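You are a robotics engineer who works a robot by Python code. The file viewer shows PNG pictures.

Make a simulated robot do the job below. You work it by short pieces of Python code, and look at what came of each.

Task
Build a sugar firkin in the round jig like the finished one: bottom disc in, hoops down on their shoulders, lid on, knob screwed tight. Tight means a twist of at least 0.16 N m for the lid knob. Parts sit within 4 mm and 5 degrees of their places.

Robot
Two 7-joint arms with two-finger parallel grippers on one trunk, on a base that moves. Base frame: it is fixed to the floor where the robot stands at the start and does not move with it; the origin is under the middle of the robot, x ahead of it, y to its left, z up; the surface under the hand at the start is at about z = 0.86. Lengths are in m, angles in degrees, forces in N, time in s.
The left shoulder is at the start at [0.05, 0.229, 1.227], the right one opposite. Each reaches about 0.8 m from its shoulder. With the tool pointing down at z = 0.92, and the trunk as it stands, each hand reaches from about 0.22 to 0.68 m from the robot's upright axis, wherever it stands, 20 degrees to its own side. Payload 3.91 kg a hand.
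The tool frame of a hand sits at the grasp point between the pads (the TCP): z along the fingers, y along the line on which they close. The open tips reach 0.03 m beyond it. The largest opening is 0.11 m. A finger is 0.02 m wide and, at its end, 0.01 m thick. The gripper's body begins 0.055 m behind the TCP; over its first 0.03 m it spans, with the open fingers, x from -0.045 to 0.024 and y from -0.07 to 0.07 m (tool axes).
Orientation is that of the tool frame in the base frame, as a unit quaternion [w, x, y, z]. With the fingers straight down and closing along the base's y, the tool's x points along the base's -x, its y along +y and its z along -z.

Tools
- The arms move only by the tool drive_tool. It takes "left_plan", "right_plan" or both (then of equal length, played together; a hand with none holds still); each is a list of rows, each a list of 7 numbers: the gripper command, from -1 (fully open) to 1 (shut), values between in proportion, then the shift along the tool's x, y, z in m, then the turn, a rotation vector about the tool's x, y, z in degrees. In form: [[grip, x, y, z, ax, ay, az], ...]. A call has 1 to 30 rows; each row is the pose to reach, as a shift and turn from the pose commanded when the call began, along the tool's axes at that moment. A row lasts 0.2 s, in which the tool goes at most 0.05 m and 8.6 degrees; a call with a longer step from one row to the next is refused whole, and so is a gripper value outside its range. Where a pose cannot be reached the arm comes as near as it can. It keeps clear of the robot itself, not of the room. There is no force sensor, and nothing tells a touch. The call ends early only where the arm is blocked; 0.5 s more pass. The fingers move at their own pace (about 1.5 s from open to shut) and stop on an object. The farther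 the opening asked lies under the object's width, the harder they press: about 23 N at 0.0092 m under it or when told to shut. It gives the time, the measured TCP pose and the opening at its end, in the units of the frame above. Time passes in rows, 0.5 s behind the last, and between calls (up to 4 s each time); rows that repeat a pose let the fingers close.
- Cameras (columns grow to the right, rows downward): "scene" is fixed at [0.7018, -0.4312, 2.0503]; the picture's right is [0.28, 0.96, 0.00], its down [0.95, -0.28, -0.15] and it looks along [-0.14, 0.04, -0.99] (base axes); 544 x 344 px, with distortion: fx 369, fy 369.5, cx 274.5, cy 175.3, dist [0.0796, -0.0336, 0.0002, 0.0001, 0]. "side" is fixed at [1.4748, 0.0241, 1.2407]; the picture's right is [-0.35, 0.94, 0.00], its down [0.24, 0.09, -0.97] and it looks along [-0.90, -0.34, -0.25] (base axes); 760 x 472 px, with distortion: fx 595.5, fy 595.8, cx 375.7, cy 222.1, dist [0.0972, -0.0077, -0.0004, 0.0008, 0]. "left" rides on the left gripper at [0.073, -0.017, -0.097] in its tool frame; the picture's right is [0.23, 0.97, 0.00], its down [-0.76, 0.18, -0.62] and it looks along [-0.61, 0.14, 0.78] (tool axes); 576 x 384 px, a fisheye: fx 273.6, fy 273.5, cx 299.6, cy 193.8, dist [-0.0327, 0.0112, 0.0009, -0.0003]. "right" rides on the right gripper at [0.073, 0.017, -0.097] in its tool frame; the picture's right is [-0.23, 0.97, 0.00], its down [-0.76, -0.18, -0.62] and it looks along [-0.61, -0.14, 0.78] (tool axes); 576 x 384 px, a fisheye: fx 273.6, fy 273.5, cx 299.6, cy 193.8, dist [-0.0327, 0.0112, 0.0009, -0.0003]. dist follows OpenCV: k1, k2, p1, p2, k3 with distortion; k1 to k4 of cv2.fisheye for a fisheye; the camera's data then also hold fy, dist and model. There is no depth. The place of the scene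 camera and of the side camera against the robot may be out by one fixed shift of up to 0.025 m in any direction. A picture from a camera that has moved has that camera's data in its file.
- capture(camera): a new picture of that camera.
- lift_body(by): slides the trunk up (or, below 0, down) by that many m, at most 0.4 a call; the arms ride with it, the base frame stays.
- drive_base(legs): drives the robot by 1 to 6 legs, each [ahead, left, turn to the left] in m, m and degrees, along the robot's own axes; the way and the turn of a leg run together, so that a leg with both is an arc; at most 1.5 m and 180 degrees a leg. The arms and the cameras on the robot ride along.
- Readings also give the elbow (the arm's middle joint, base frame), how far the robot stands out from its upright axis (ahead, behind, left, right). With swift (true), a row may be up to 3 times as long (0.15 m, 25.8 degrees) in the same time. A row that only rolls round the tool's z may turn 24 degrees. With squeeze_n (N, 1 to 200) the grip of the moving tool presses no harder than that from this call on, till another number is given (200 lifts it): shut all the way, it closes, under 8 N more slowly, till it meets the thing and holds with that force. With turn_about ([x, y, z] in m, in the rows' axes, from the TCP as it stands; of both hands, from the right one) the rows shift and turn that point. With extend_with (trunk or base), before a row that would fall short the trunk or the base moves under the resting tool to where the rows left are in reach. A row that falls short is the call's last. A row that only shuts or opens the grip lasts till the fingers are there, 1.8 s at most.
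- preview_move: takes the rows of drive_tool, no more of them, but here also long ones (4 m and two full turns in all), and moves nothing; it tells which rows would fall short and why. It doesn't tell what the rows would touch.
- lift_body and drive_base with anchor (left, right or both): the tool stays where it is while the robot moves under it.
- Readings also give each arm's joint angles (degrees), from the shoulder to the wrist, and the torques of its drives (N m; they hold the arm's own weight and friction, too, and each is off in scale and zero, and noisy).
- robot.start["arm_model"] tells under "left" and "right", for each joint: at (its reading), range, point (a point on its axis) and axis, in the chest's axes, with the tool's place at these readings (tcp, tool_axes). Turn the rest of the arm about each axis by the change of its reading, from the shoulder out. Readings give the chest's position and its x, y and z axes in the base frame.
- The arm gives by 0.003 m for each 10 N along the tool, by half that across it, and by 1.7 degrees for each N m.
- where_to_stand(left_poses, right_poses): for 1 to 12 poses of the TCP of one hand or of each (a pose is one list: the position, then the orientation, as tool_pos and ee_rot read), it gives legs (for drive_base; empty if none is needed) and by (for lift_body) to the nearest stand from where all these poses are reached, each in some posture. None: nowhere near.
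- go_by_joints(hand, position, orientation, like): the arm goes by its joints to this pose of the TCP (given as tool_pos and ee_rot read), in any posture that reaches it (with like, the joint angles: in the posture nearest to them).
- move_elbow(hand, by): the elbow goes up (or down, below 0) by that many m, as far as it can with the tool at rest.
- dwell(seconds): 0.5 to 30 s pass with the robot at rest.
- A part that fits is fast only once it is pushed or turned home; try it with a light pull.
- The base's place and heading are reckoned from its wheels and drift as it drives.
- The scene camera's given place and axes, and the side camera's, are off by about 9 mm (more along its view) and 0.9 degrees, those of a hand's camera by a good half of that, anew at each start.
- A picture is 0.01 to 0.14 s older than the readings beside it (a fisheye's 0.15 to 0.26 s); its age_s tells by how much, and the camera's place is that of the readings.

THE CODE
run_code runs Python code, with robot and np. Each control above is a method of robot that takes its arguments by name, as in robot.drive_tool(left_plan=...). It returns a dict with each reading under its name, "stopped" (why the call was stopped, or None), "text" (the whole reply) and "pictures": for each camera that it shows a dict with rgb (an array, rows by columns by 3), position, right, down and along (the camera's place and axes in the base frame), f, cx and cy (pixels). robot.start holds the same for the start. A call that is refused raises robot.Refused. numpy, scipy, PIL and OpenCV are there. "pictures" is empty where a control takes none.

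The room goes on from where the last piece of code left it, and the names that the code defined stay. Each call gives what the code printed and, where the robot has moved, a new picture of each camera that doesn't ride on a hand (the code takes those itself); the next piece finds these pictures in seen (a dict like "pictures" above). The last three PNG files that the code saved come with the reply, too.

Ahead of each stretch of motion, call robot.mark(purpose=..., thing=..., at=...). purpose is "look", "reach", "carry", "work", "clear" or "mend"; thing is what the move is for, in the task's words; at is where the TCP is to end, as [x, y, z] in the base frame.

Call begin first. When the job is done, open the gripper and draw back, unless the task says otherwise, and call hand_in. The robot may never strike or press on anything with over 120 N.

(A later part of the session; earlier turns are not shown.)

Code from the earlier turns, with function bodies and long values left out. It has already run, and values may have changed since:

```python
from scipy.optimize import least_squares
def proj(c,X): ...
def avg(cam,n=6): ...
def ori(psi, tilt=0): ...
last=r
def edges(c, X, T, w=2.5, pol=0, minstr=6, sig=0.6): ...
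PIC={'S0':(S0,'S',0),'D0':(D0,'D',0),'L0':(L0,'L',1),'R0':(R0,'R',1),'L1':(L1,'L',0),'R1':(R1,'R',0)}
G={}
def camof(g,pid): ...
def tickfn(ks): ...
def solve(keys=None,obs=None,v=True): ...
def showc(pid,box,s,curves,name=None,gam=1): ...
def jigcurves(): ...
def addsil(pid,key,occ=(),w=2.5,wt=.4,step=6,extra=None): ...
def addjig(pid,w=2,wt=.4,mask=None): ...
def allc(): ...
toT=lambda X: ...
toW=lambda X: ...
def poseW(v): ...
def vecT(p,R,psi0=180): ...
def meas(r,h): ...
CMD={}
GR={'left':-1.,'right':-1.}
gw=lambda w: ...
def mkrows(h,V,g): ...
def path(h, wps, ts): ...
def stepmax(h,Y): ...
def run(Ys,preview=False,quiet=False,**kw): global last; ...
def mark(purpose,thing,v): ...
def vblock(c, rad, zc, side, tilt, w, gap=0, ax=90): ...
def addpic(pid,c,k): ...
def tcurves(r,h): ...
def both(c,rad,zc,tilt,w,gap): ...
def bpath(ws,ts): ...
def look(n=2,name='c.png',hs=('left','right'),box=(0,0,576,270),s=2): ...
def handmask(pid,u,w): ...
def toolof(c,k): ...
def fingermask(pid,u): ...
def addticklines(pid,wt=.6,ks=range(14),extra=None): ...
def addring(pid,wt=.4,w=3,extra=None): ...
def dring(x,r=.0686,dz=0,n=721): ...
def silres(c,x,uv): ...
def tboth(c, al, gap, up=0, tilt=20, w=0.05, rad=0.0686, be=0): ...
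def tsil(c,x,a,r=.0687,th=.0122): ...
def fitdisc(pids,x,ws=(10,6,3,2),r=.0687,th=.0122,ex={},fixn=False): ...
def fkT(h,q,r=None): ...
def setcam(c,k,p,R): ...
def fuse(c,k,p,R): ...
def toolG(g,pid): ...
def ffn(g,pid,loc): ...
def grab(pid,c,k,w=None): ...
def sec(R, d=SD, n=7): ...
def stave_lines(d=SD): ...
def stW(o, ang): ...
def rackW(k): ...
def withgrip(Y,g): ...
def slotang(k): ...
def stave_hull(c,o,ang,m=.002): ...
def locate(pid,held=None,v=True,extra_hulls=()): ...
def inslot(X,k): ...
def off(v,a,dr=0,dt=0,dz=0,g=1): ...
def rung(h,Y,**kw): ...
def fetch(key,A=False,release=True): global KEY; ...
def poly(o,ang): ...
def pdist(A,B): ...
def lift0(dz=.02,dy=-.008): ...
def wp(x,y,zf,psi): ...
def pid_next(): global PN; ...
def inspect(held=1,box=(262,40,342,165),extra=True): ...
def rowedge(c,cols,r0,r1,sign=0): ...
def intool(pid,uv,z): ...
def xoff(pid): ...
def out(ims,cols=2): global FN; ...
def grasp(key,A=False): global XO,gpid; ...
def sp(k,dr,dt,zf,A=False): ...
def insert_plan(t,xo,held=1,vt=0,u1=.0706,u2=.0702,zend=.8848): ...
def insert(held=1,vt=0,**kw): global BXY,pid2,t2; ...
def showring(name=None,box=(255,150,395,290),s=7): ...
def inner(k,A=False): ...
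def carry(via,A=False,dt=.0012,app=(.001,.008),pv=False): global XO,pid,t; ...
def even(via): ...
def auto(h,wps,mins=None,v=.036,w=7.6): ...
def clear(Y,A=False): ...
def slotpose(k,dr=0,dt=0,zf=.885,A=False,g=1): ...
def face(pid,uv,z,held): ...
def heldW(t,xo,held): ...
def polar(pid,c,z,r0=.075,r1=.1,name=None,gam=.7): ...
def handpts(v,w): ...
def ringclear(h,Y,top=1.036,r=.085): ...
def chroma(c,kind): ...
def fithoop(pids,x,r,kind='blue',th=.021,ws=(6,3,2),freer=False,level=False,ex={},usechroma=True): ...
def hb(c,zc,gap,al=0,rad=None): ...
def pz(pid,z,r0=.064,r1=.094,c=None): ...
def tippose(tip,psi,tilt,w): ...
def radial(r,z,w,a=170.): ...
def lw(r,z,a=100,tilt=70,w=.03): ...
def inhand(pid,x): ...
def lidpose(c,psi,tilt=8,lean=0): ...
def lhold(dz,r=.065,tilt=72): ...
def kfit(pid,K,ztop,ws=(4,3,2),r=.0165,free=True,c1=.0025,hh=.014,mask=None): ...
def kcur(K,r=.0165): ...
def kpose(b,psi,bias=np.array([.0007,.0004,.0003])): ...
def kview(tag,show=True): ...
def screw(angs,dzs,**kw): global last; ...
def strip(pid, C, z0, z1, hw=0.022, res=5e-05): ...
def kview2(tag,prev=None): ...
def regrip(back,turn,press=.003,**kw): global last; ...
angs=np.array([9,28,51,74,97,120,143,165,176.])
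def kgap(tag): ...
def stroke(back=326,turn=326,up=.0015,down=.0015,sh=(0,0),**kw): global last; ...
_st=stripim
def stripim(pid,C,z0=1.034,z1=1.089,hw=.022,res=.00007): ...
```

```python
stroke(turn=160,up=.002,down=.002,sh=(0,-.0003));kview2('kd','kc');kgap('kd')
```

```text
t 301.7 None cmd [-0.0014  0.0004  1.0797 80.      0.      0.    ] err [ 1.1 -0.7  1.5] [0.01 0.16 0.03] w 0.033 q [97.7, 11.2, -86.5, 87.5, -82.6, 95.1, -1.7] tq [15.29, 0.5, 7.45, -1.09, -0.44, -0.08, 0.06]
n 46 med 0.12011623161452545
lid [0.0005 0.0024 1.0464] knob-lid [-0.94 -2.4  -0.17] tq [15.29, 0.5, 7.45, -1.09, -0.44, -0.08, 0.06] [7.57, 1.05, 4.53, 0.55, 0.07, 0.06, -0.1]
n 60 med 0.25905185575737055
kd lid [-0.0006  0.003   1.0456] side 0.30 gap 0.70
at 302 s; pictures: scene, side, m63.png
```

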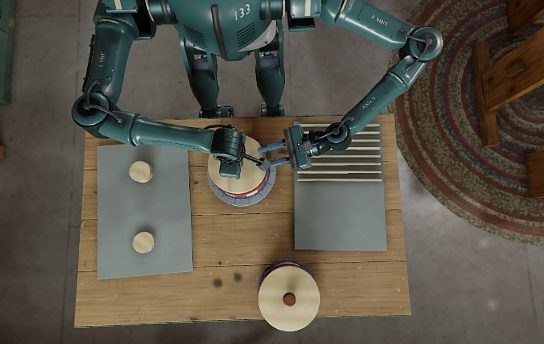

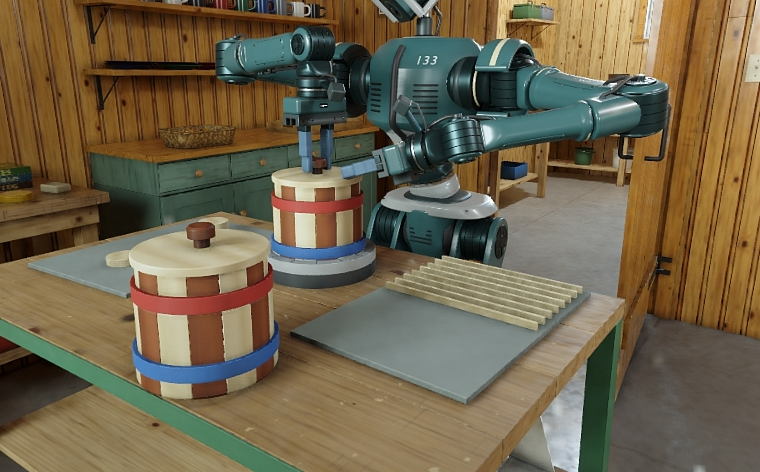

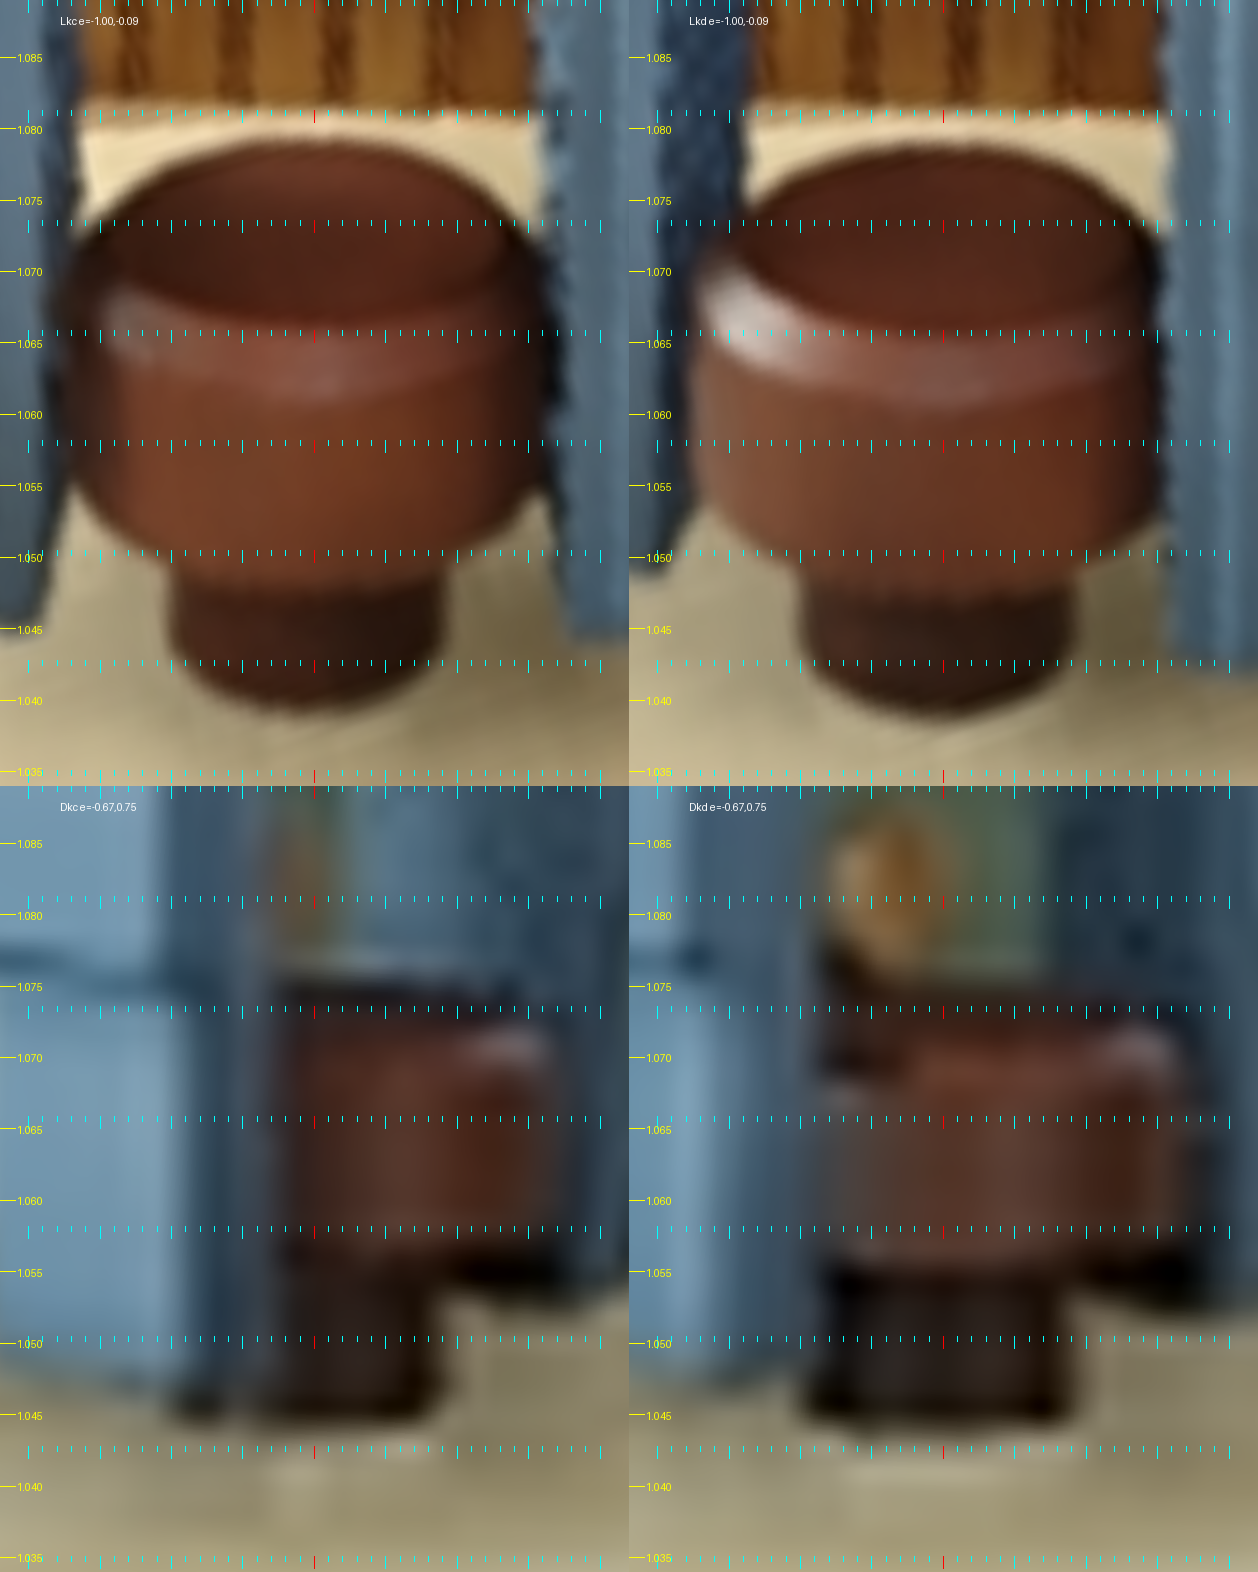

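```python
angs=np.array([10,30,50,70,83.])
r=screw(angs,angs/83*.0006)
kview2('ke','kd');kgap('ke')
```

```text
t 303.0 None cmd [-0.0014  0.0004  1.0791 -3.      0.      0.    ] err [-0.3 -0.4  0.1] [0.2  0.23 0.04] w 0.0333 q [100.0, 11.3, -89.6, 87.6, -80.4, 92.7, 81.0] tq [15.62, 1.31, 7.98, -0.41, 0.1, -0.06, 0.12]
n 43 med 0.13523848390011486
lid [-0.0044 -0.0004  1.0451] knob-lid [ 2.86  0.41 -1.26] tq [15.62, 1.31, 7.98, -0.41, 0.1, -0.06, 0.12] [8.32, 0.72, 4.51, 0.52, 0.01, 0.03, -0.07]
n 62 med 0.22813628599935096
ke lid [-0.0045  0.0018  1.0456] side -0.33 gap 0.36
at 303 s; pictures: scene, side, m64.png
```

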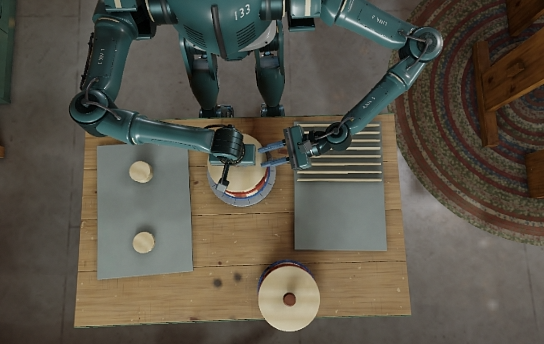

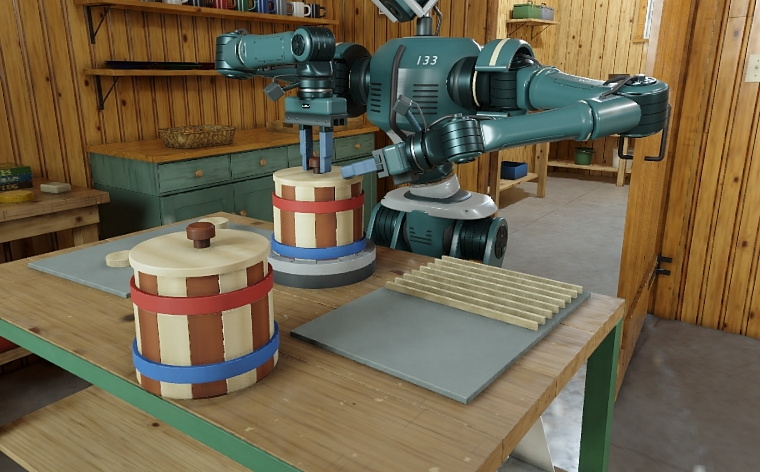

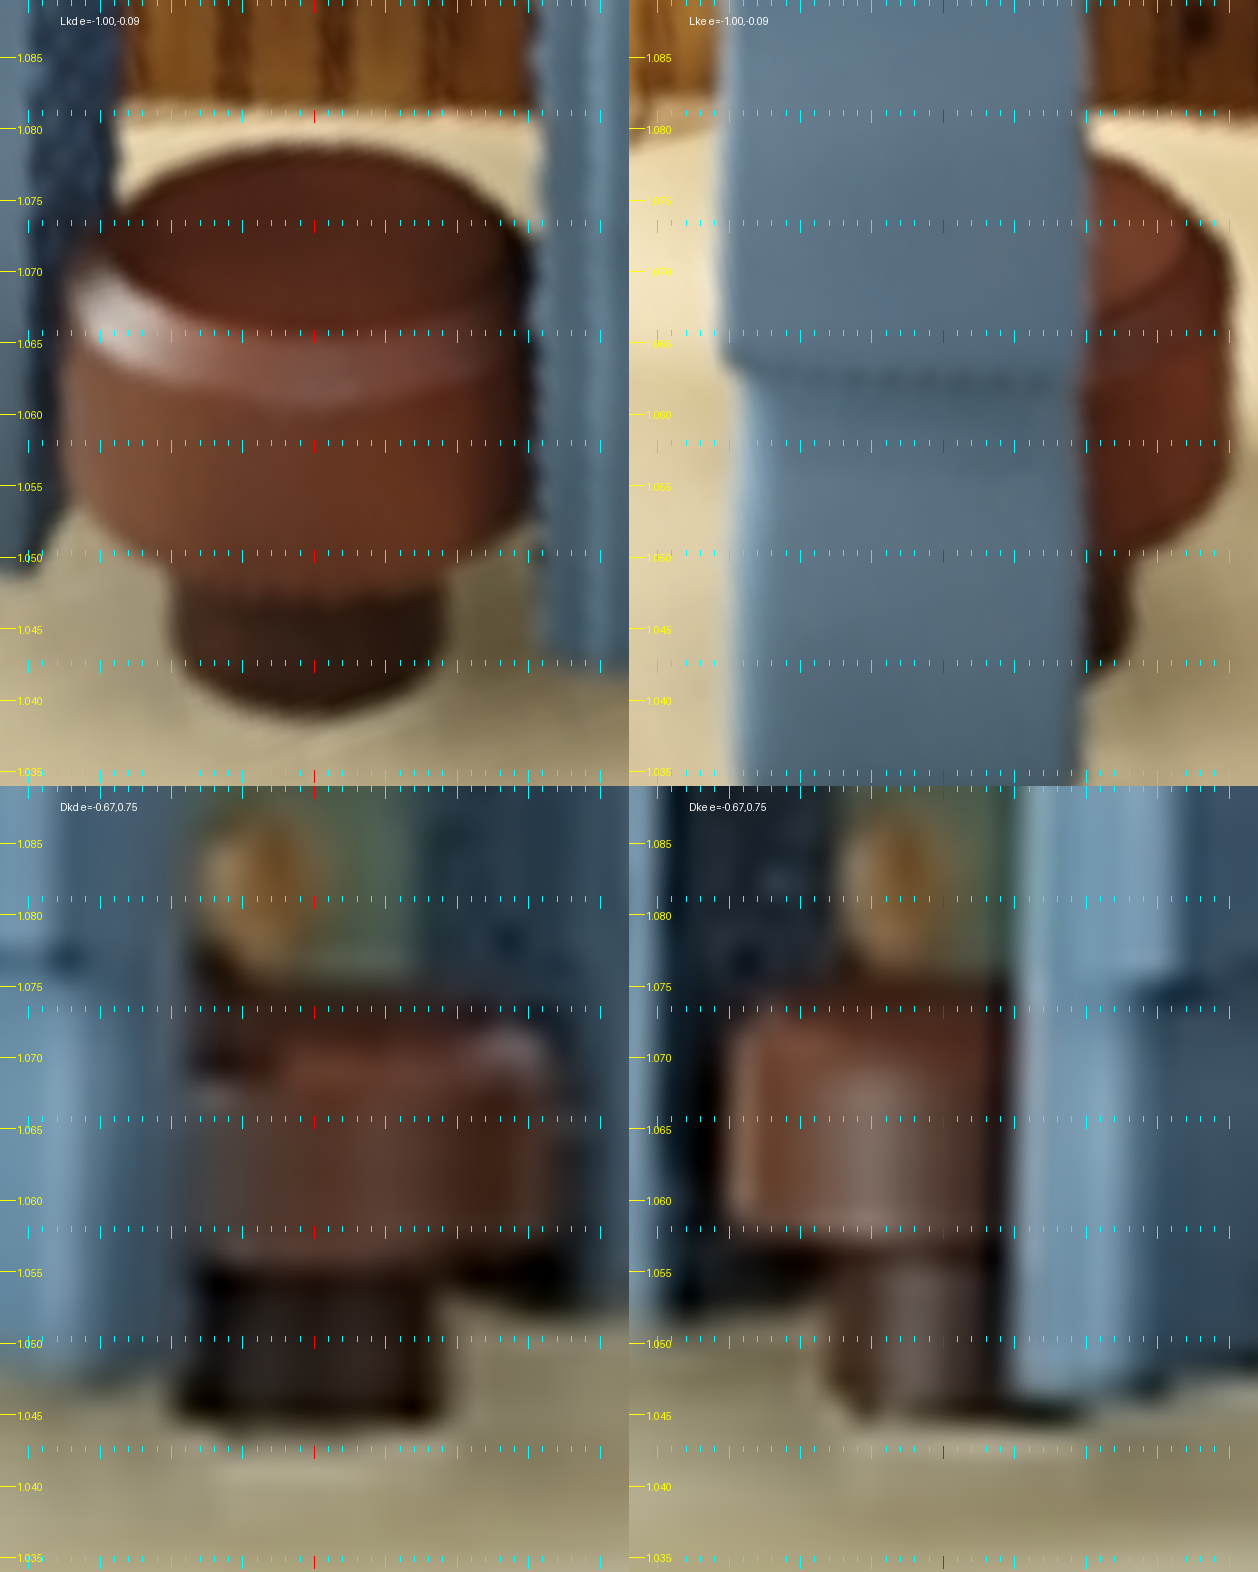

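```python
PIC['Ske']=(avg('scene',6),'S',0)
out([showc(p,(150,0,450,230),3,[]) for p in('Lkd','Lke')]+[showc(p,(110,0,460,270),2.5,[]) for p in('Rkd','Rke')],2)
out([showc(p,(255,140,385,280),7,[]) for p in('Dp','Dke')],2)
```

```text
Traceback (most recent call last):
  File "code111", line 2, in <module>
    out([showc(p,(150,0,450,230),3,[]) for p in('Lkd','Lke')]+[showc(p,(110,0,460,270),2.5,[]) for p in('Rkd','Rke')],2)
                                                               ~~~~~^^^^^^^^^^^^^^^^^^^^^^^^^^
  File "code15", line 10, in showc
    c=camof(G,pid);return zoom(c,box,s,name,lines=[proj(c,x) for x in curves],gam=gam)
                          ~~~~^^^^^^^^^^^^^^^^^^^^^^^^^^^^^^^^^^^^^^^^^^^^^^^^^^^^^^^^
  File "code2", line 36, in zoom
    im=Image.fromarray(a).crop(box);im=im.resize((im.width*s,im.height*s),Image.BICUBIC)
                                       ~~~~~~~~~^^^^^^^^^^^^^^^^^^^^^^^^^^^^^^^^^^^^^^^^
TypeError: 'float' object cannot be interpreted as an integer
at 303 s; pictures: none, as the robot has not moved
```

```python
out([showc(p,(150,0,450,230),3,[]) for p in('Lkd','Lke')]+[showc(p,(135,0,450,270),3,[]) for p in('Rkd','Rke')],2)
out([showc(p,(255,140,385,280),7,[]) for p in('Dp','Dke')],2)
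```

```text
at 303 s; pictures: m65.png, m66.png
```

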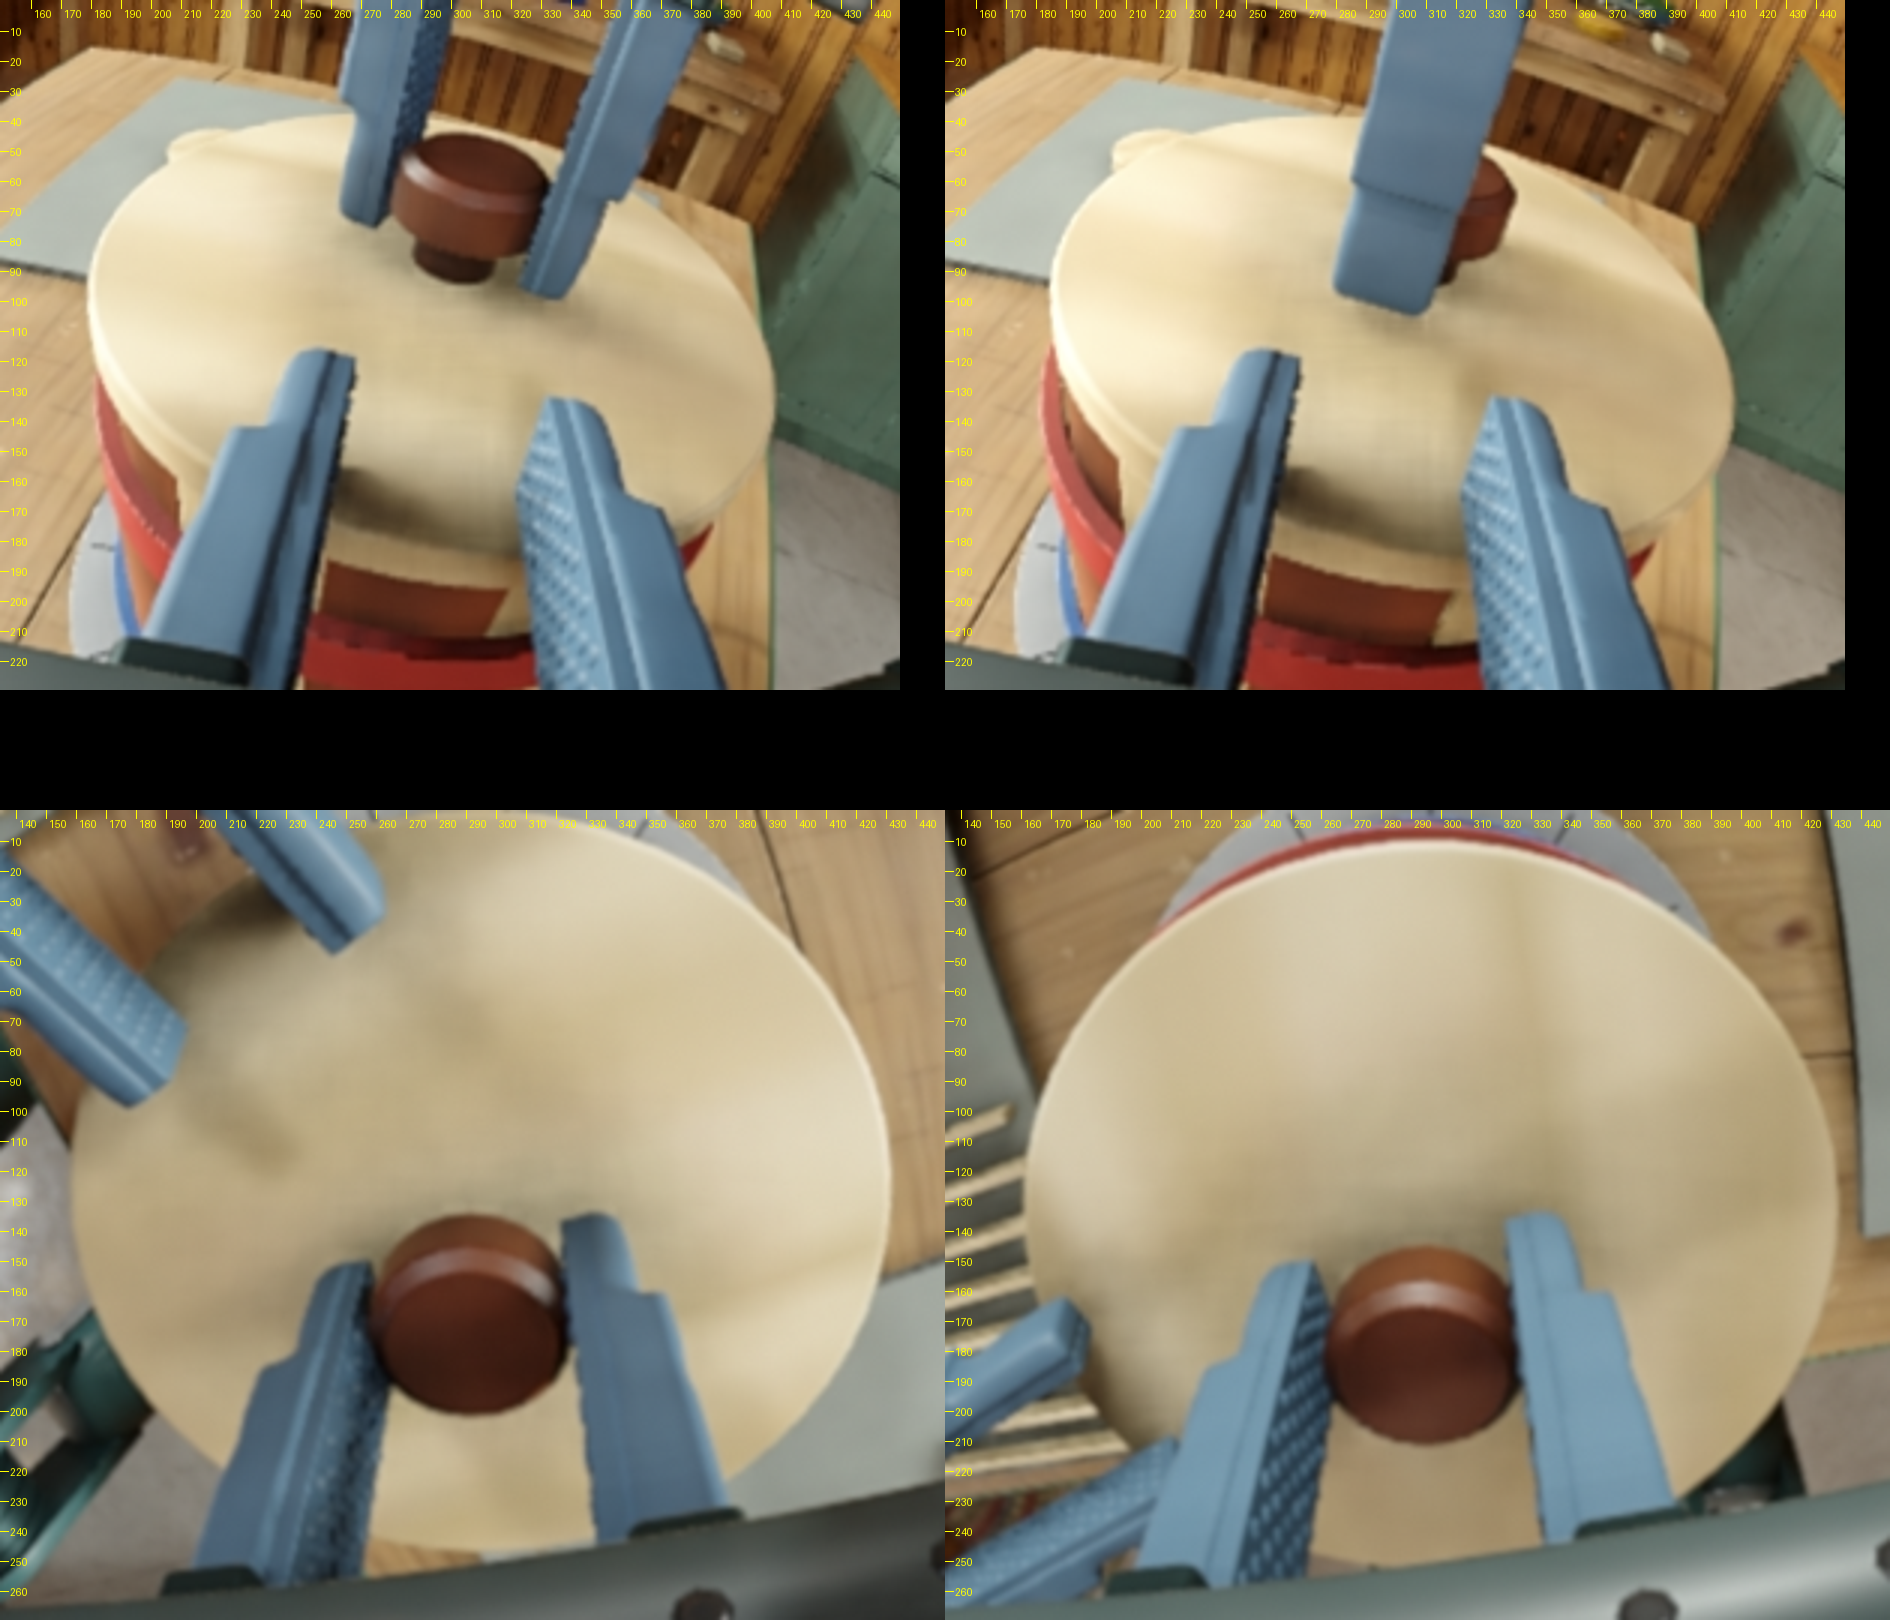

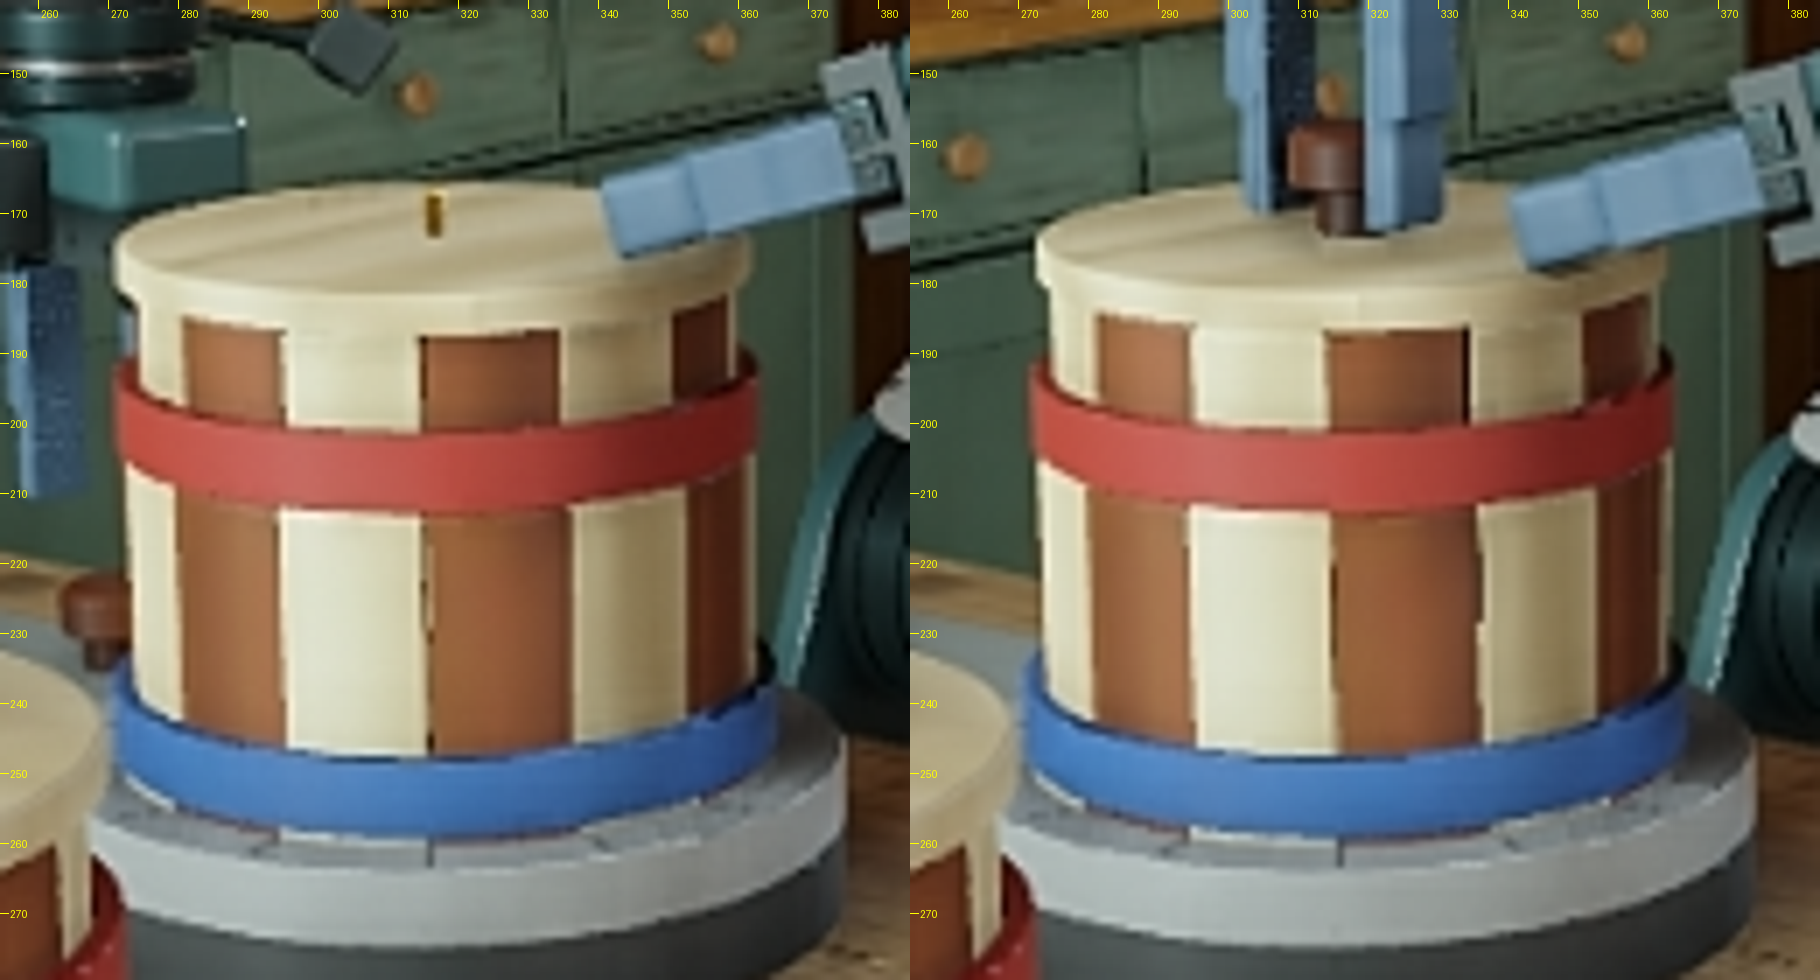

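```python
v=np.r_[CMD['right'],gw(.05)]
T0=np.array([-0.0010,0.0008,1.0815,100,0,0,gw(.05)])
Y=[v]+[v+(T0-v)*f for f in(.14,.36,.58,.8,1)]+[np.r_[T0[:6],1]]
Y+=[np.r_[T0[:6],1]+[0,0,-.0015,0,0,0,0],np.r_[T0[:6],1]+[0,0,-.003,-1.5,0,0,0]]
mark('work','knob',Y[-1])
run({'right':np.array(Y)},roll=True,squeeze_n=20)
kview2('kf','kd');kgap('kf')
out([showc(p,(150,0,450,230),3,[]) for p in('Lkd','Lkf')],2)
```

```text
right t 306.5 err mm [1.7 0.8 3.4] deg [ 0.34 -0.08 -0.09] w 0.0325 q [96.7, 10.8, -85.1, 87.1, -83.7, 96.4, -20.3] chest z 1.1992
n 56 med 0.12650630413165503
lid [0.0017 0.0013 1.0455] knob-lid [-0.6   0.22  1.51] tq [11.96, 0.68, 5.75, -0.21, -0.38, -0.26, 0.08] [7.83, 1.07, 4.88, 0.68, 0.15, 0.03, -0.1]
n 61 med 0.3012918180117979
kf lid [-0.0001  0.0024  1.0456] side 0.29 gap 0.62
at 306 s; pictures: scene, side, m67.png, m68.png
```

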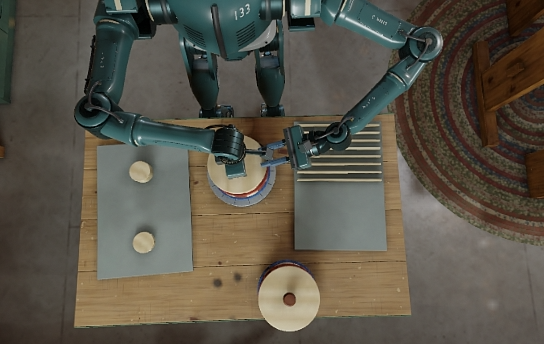

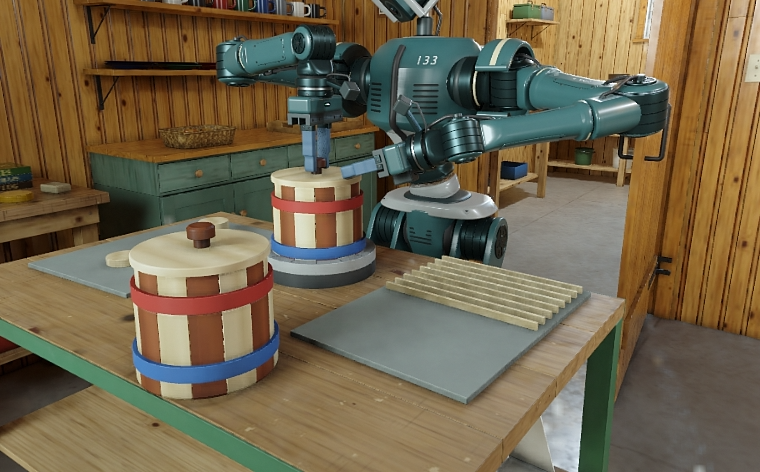

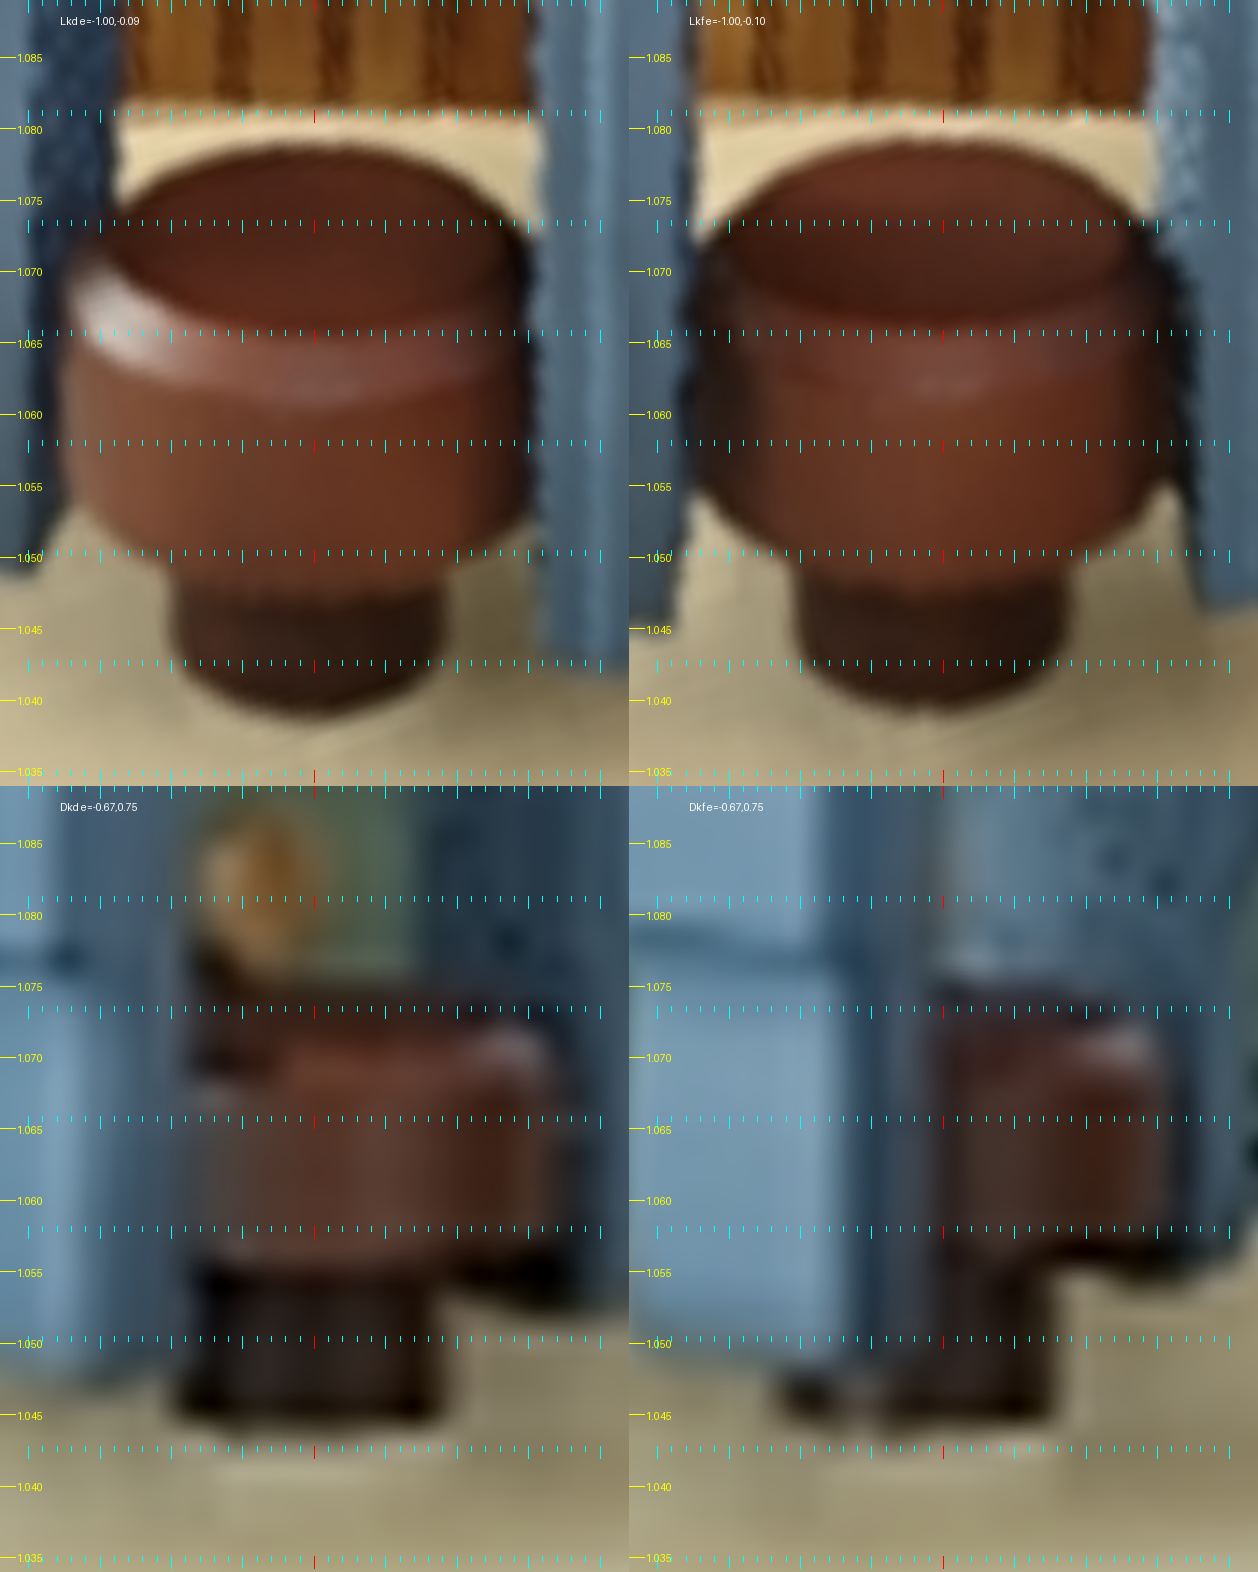

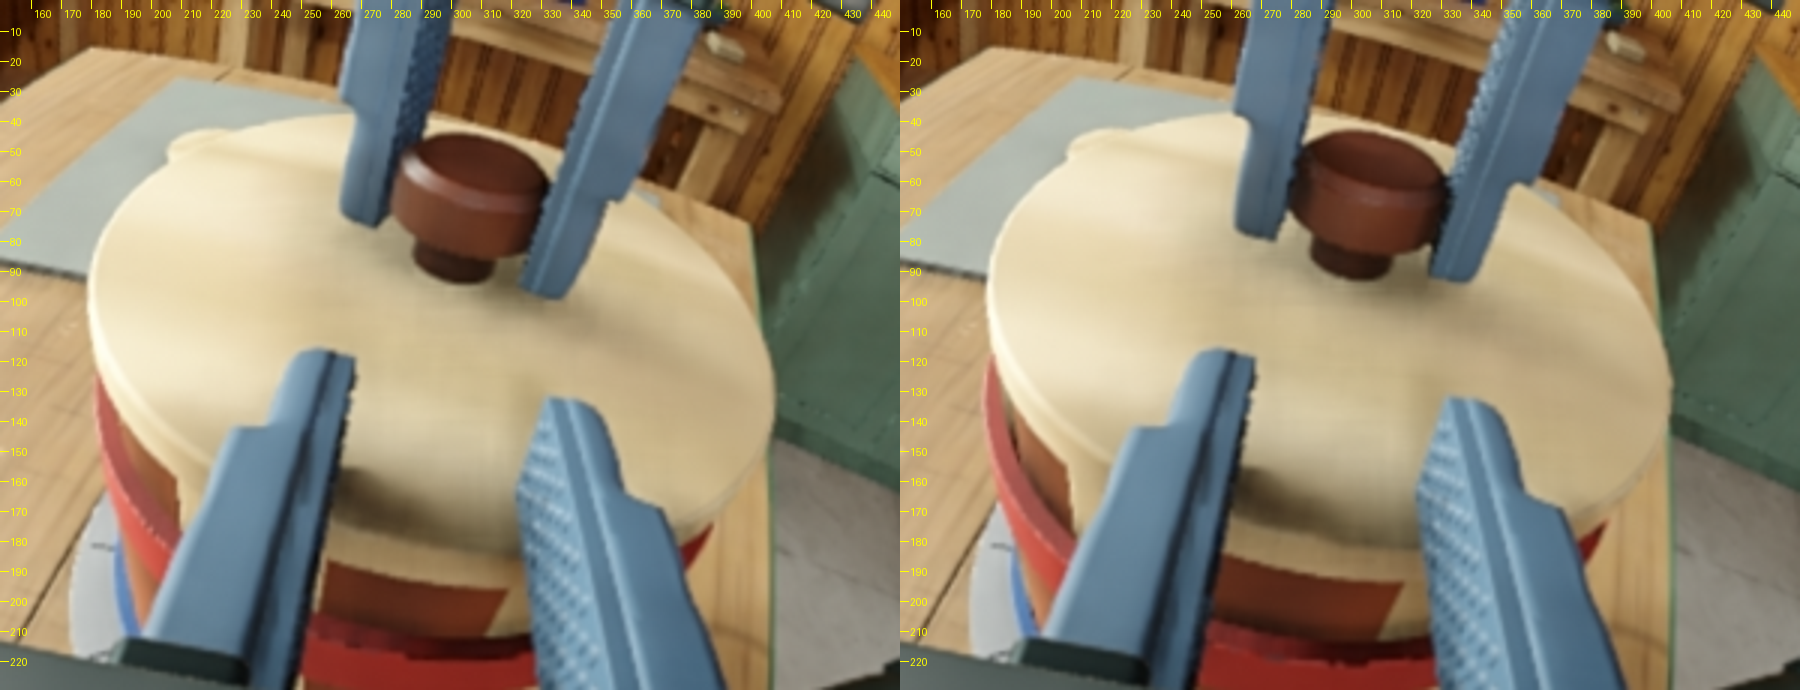

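```python
r=screw(np.array([3.]),[0])
c=avg('left',6);grab('Lkg',c,'L');kgap('kg');print(last['left_joint torques'])
out([showc(p,(150,0,450,230),3,[]) for p in('Lkf','Lkg')],2)
```

```text
t 306.9 None cmd [-0.001   0.0008  1.0785 95.5     0.      0.    ] err [-0.9  1.2  3.7] [ 0.66 -0.06 -0.25] w 0.0326 q [96.8, 10.7, -85.2, 87.0, -83.8, 96.3, -17.7] tq [12.79, -0.08, 5.49, -0.49, -0.34, -0.33, 0.2]
n 61 med 0.2375233472463833
kg lid [-0.0001  0.0018  1.0456] side 0.36 gap 0.73
[8.07, 1.2, 4.75, 0.64, 0.11, 0.08, -0.08]
at 307 s; pictures: scene, side, m69.png
```

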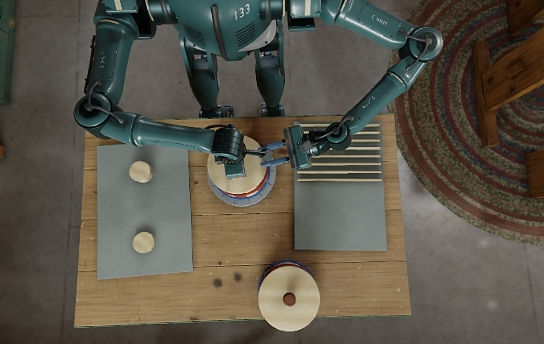

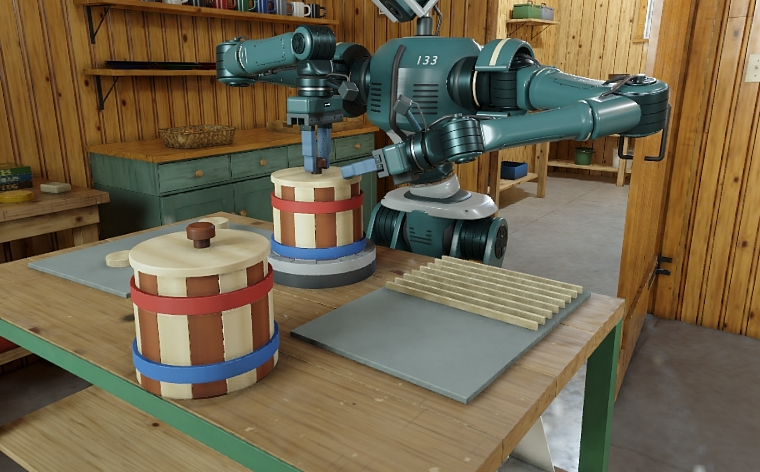

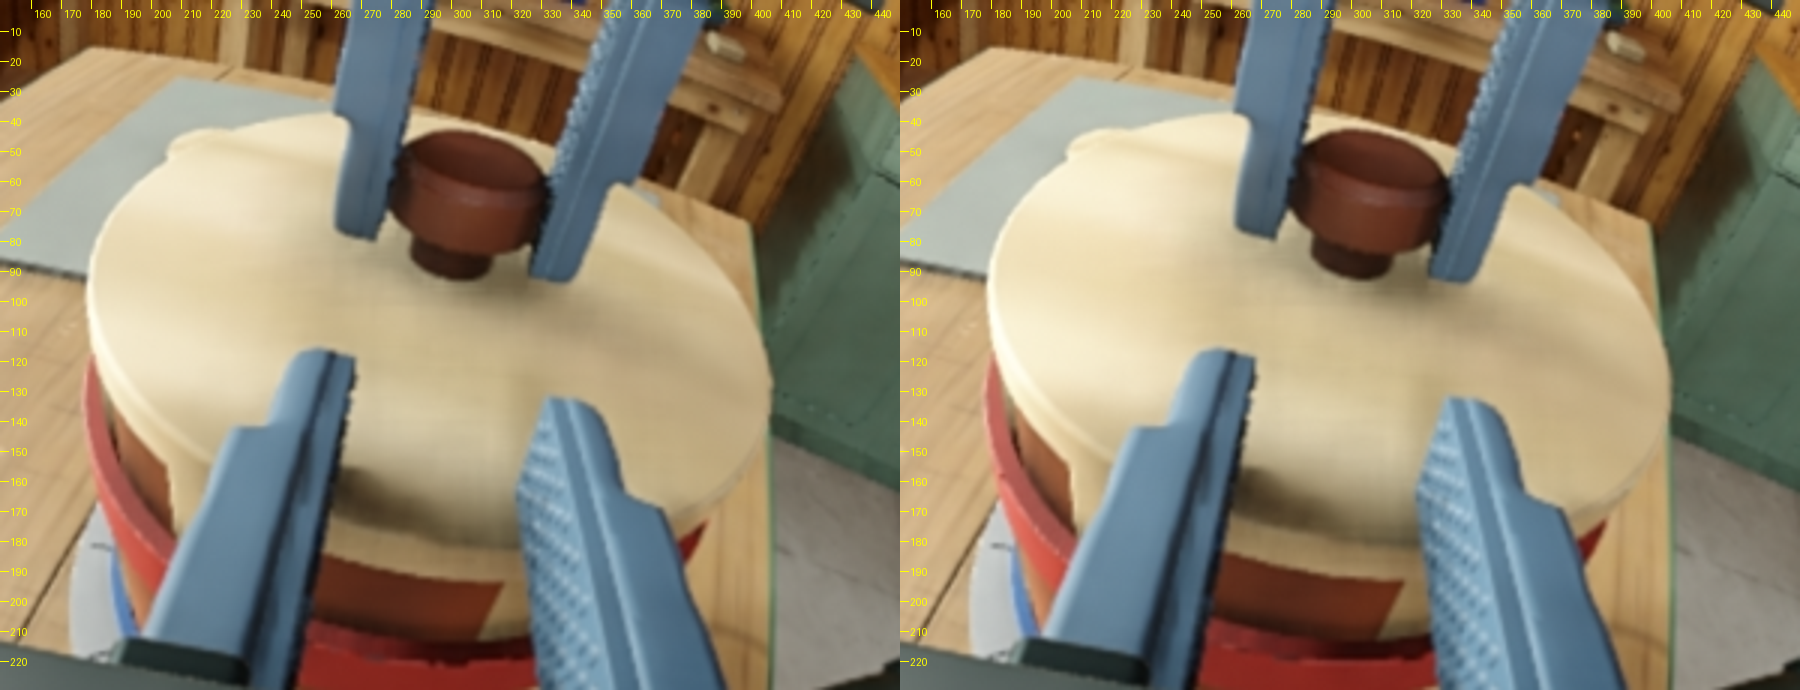

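```python
r=screw(np.array([2.,4.]),[0,0])
c=avg('left',6);grab('Lkh',c,'L');kgap('kh');print(last['left_joint torques'])
out([showc(p,(150,0,450,230),3,[]) for p in('Lkg','Lkh')],2)
```

```text
t 307.5 None cmd [-0.001   0.0008  1.0785 91.5     0.      0.    ] err [-0.9  1.2  3.7] [ 0.67  0.02 -0.16] w 0.0326 q [96.8, 10.8, -85.3, 87.1, -83.7, 96.2, -13.6] tq [13.68, 1.49, 5.82, -0.56, -0.44, -0.19, 0.23]
n 61 med 0.3138750345747122
kh lid [-0.0001  0.0018  1.0456] side 0.33 gap 0.63
[7.92, 1.27, 4.61, 0.67, 0.07, 0.1, -0.1]
at 307 s; pictures: scene, side, m70.png
```

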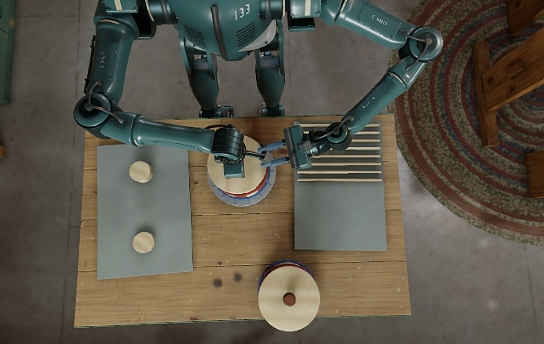

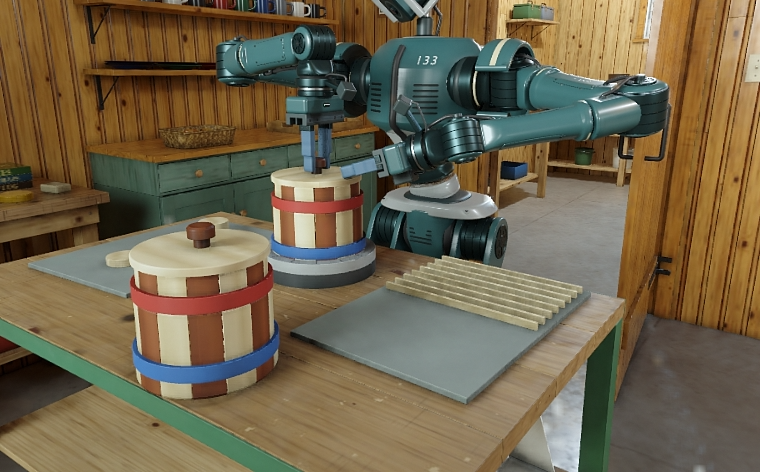

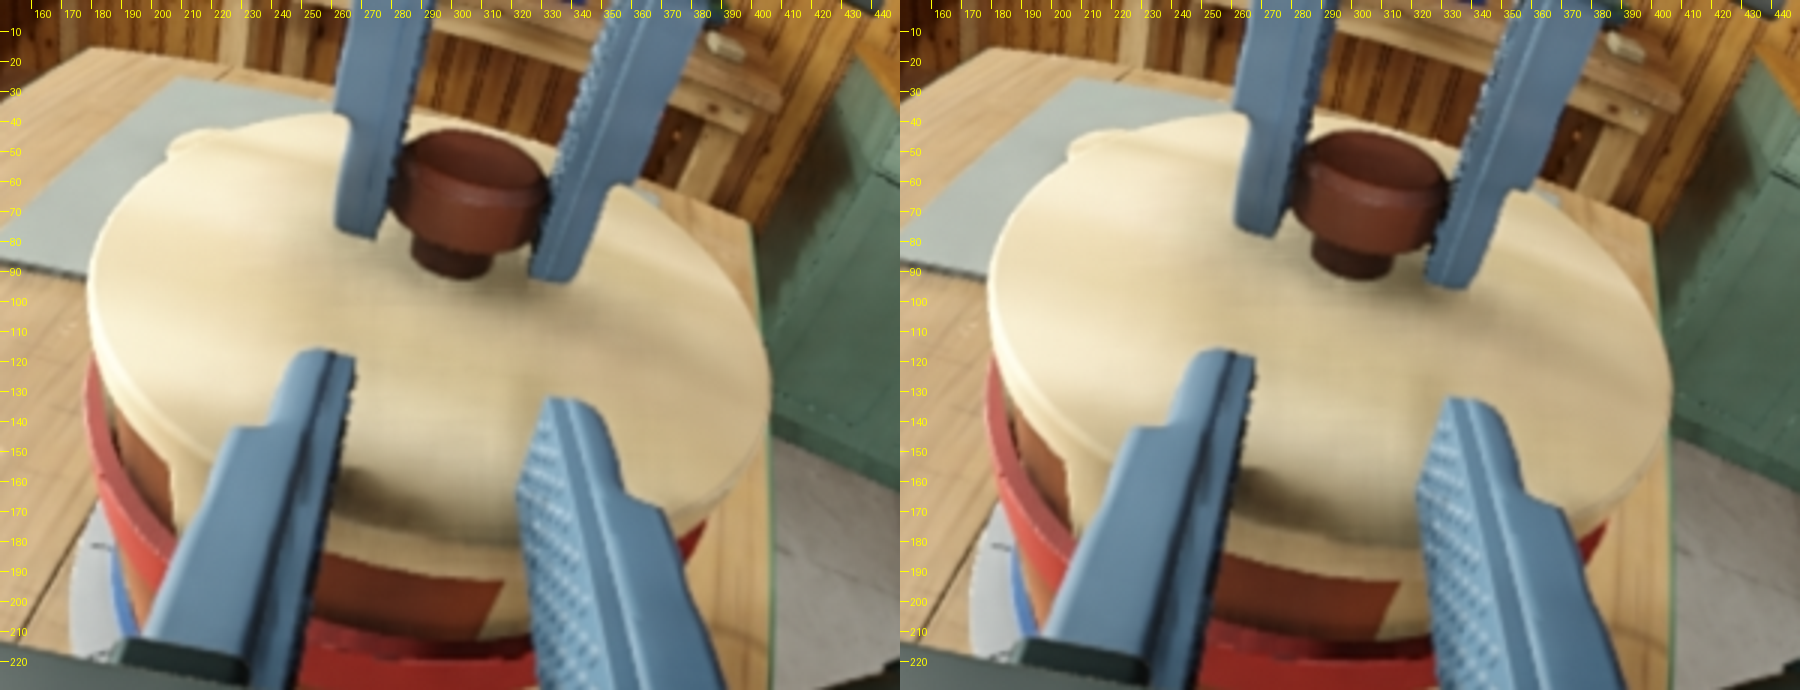

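```python
vr=np.r_[CMD['right'],1];vl=np.r_[CMD['left'],GR['left']];t=np.array([np.cos(np.radians(190)),np.sin(np.radians(190)),0,0,0,0,0])
YR=np.array([vr+[0,0,0,-a,0,0,0] for a in(1.7,3.5,5)]);YL=np.array([vl+t*d+[0,0,-.0005,0,0,0,0] for d in(.0006,.0012,.0016)])
run({'left':YL,'right':YR});print(last['right_joint torques'],last['left_joint torques'])
c=avg('left',6);grab('Lki',c,'L');kgap('ki');PIC['Dki']=(avg('side',10),'D',0)
out([showc(p,(150,0,450,230),3,[]) for p in('Lkh','Lki')],2)
out([showc(p,(255,140,385,280),7,[]) for p in('Dp','Dki')],2)
```

```text
left t 308.3 err mm [-0.7 -0.7  1.2] deg [0.16 0.67 0.18] w 0.0303 q [78.0, 65.4, -90.6, 114.6, -29.1, 31.9, -77.5] chest z 1.1991
right t 308.3 err mm [-0.9  1.2  3.5] deg [ 0.6   0.21 -0.3 ] w 0.0326 q [96.9, 11.0, -85.4, 87.6, -83.6, 96.0, -8.4] chest z 1.1991
[13.49, 1.42, 5.9, -0.48, -0.43, -0.06, 0.29] [6.81, 1.4, 4.08, 0.59, -0.09, 0.12, -0.12]
n 61 med 0.19999700824530586
ki lid [-0.0013  0.0003  1.0456] side 0.25 gap 0.58
at 308 s; pictures: scene, side, m71.png, m72.png
```

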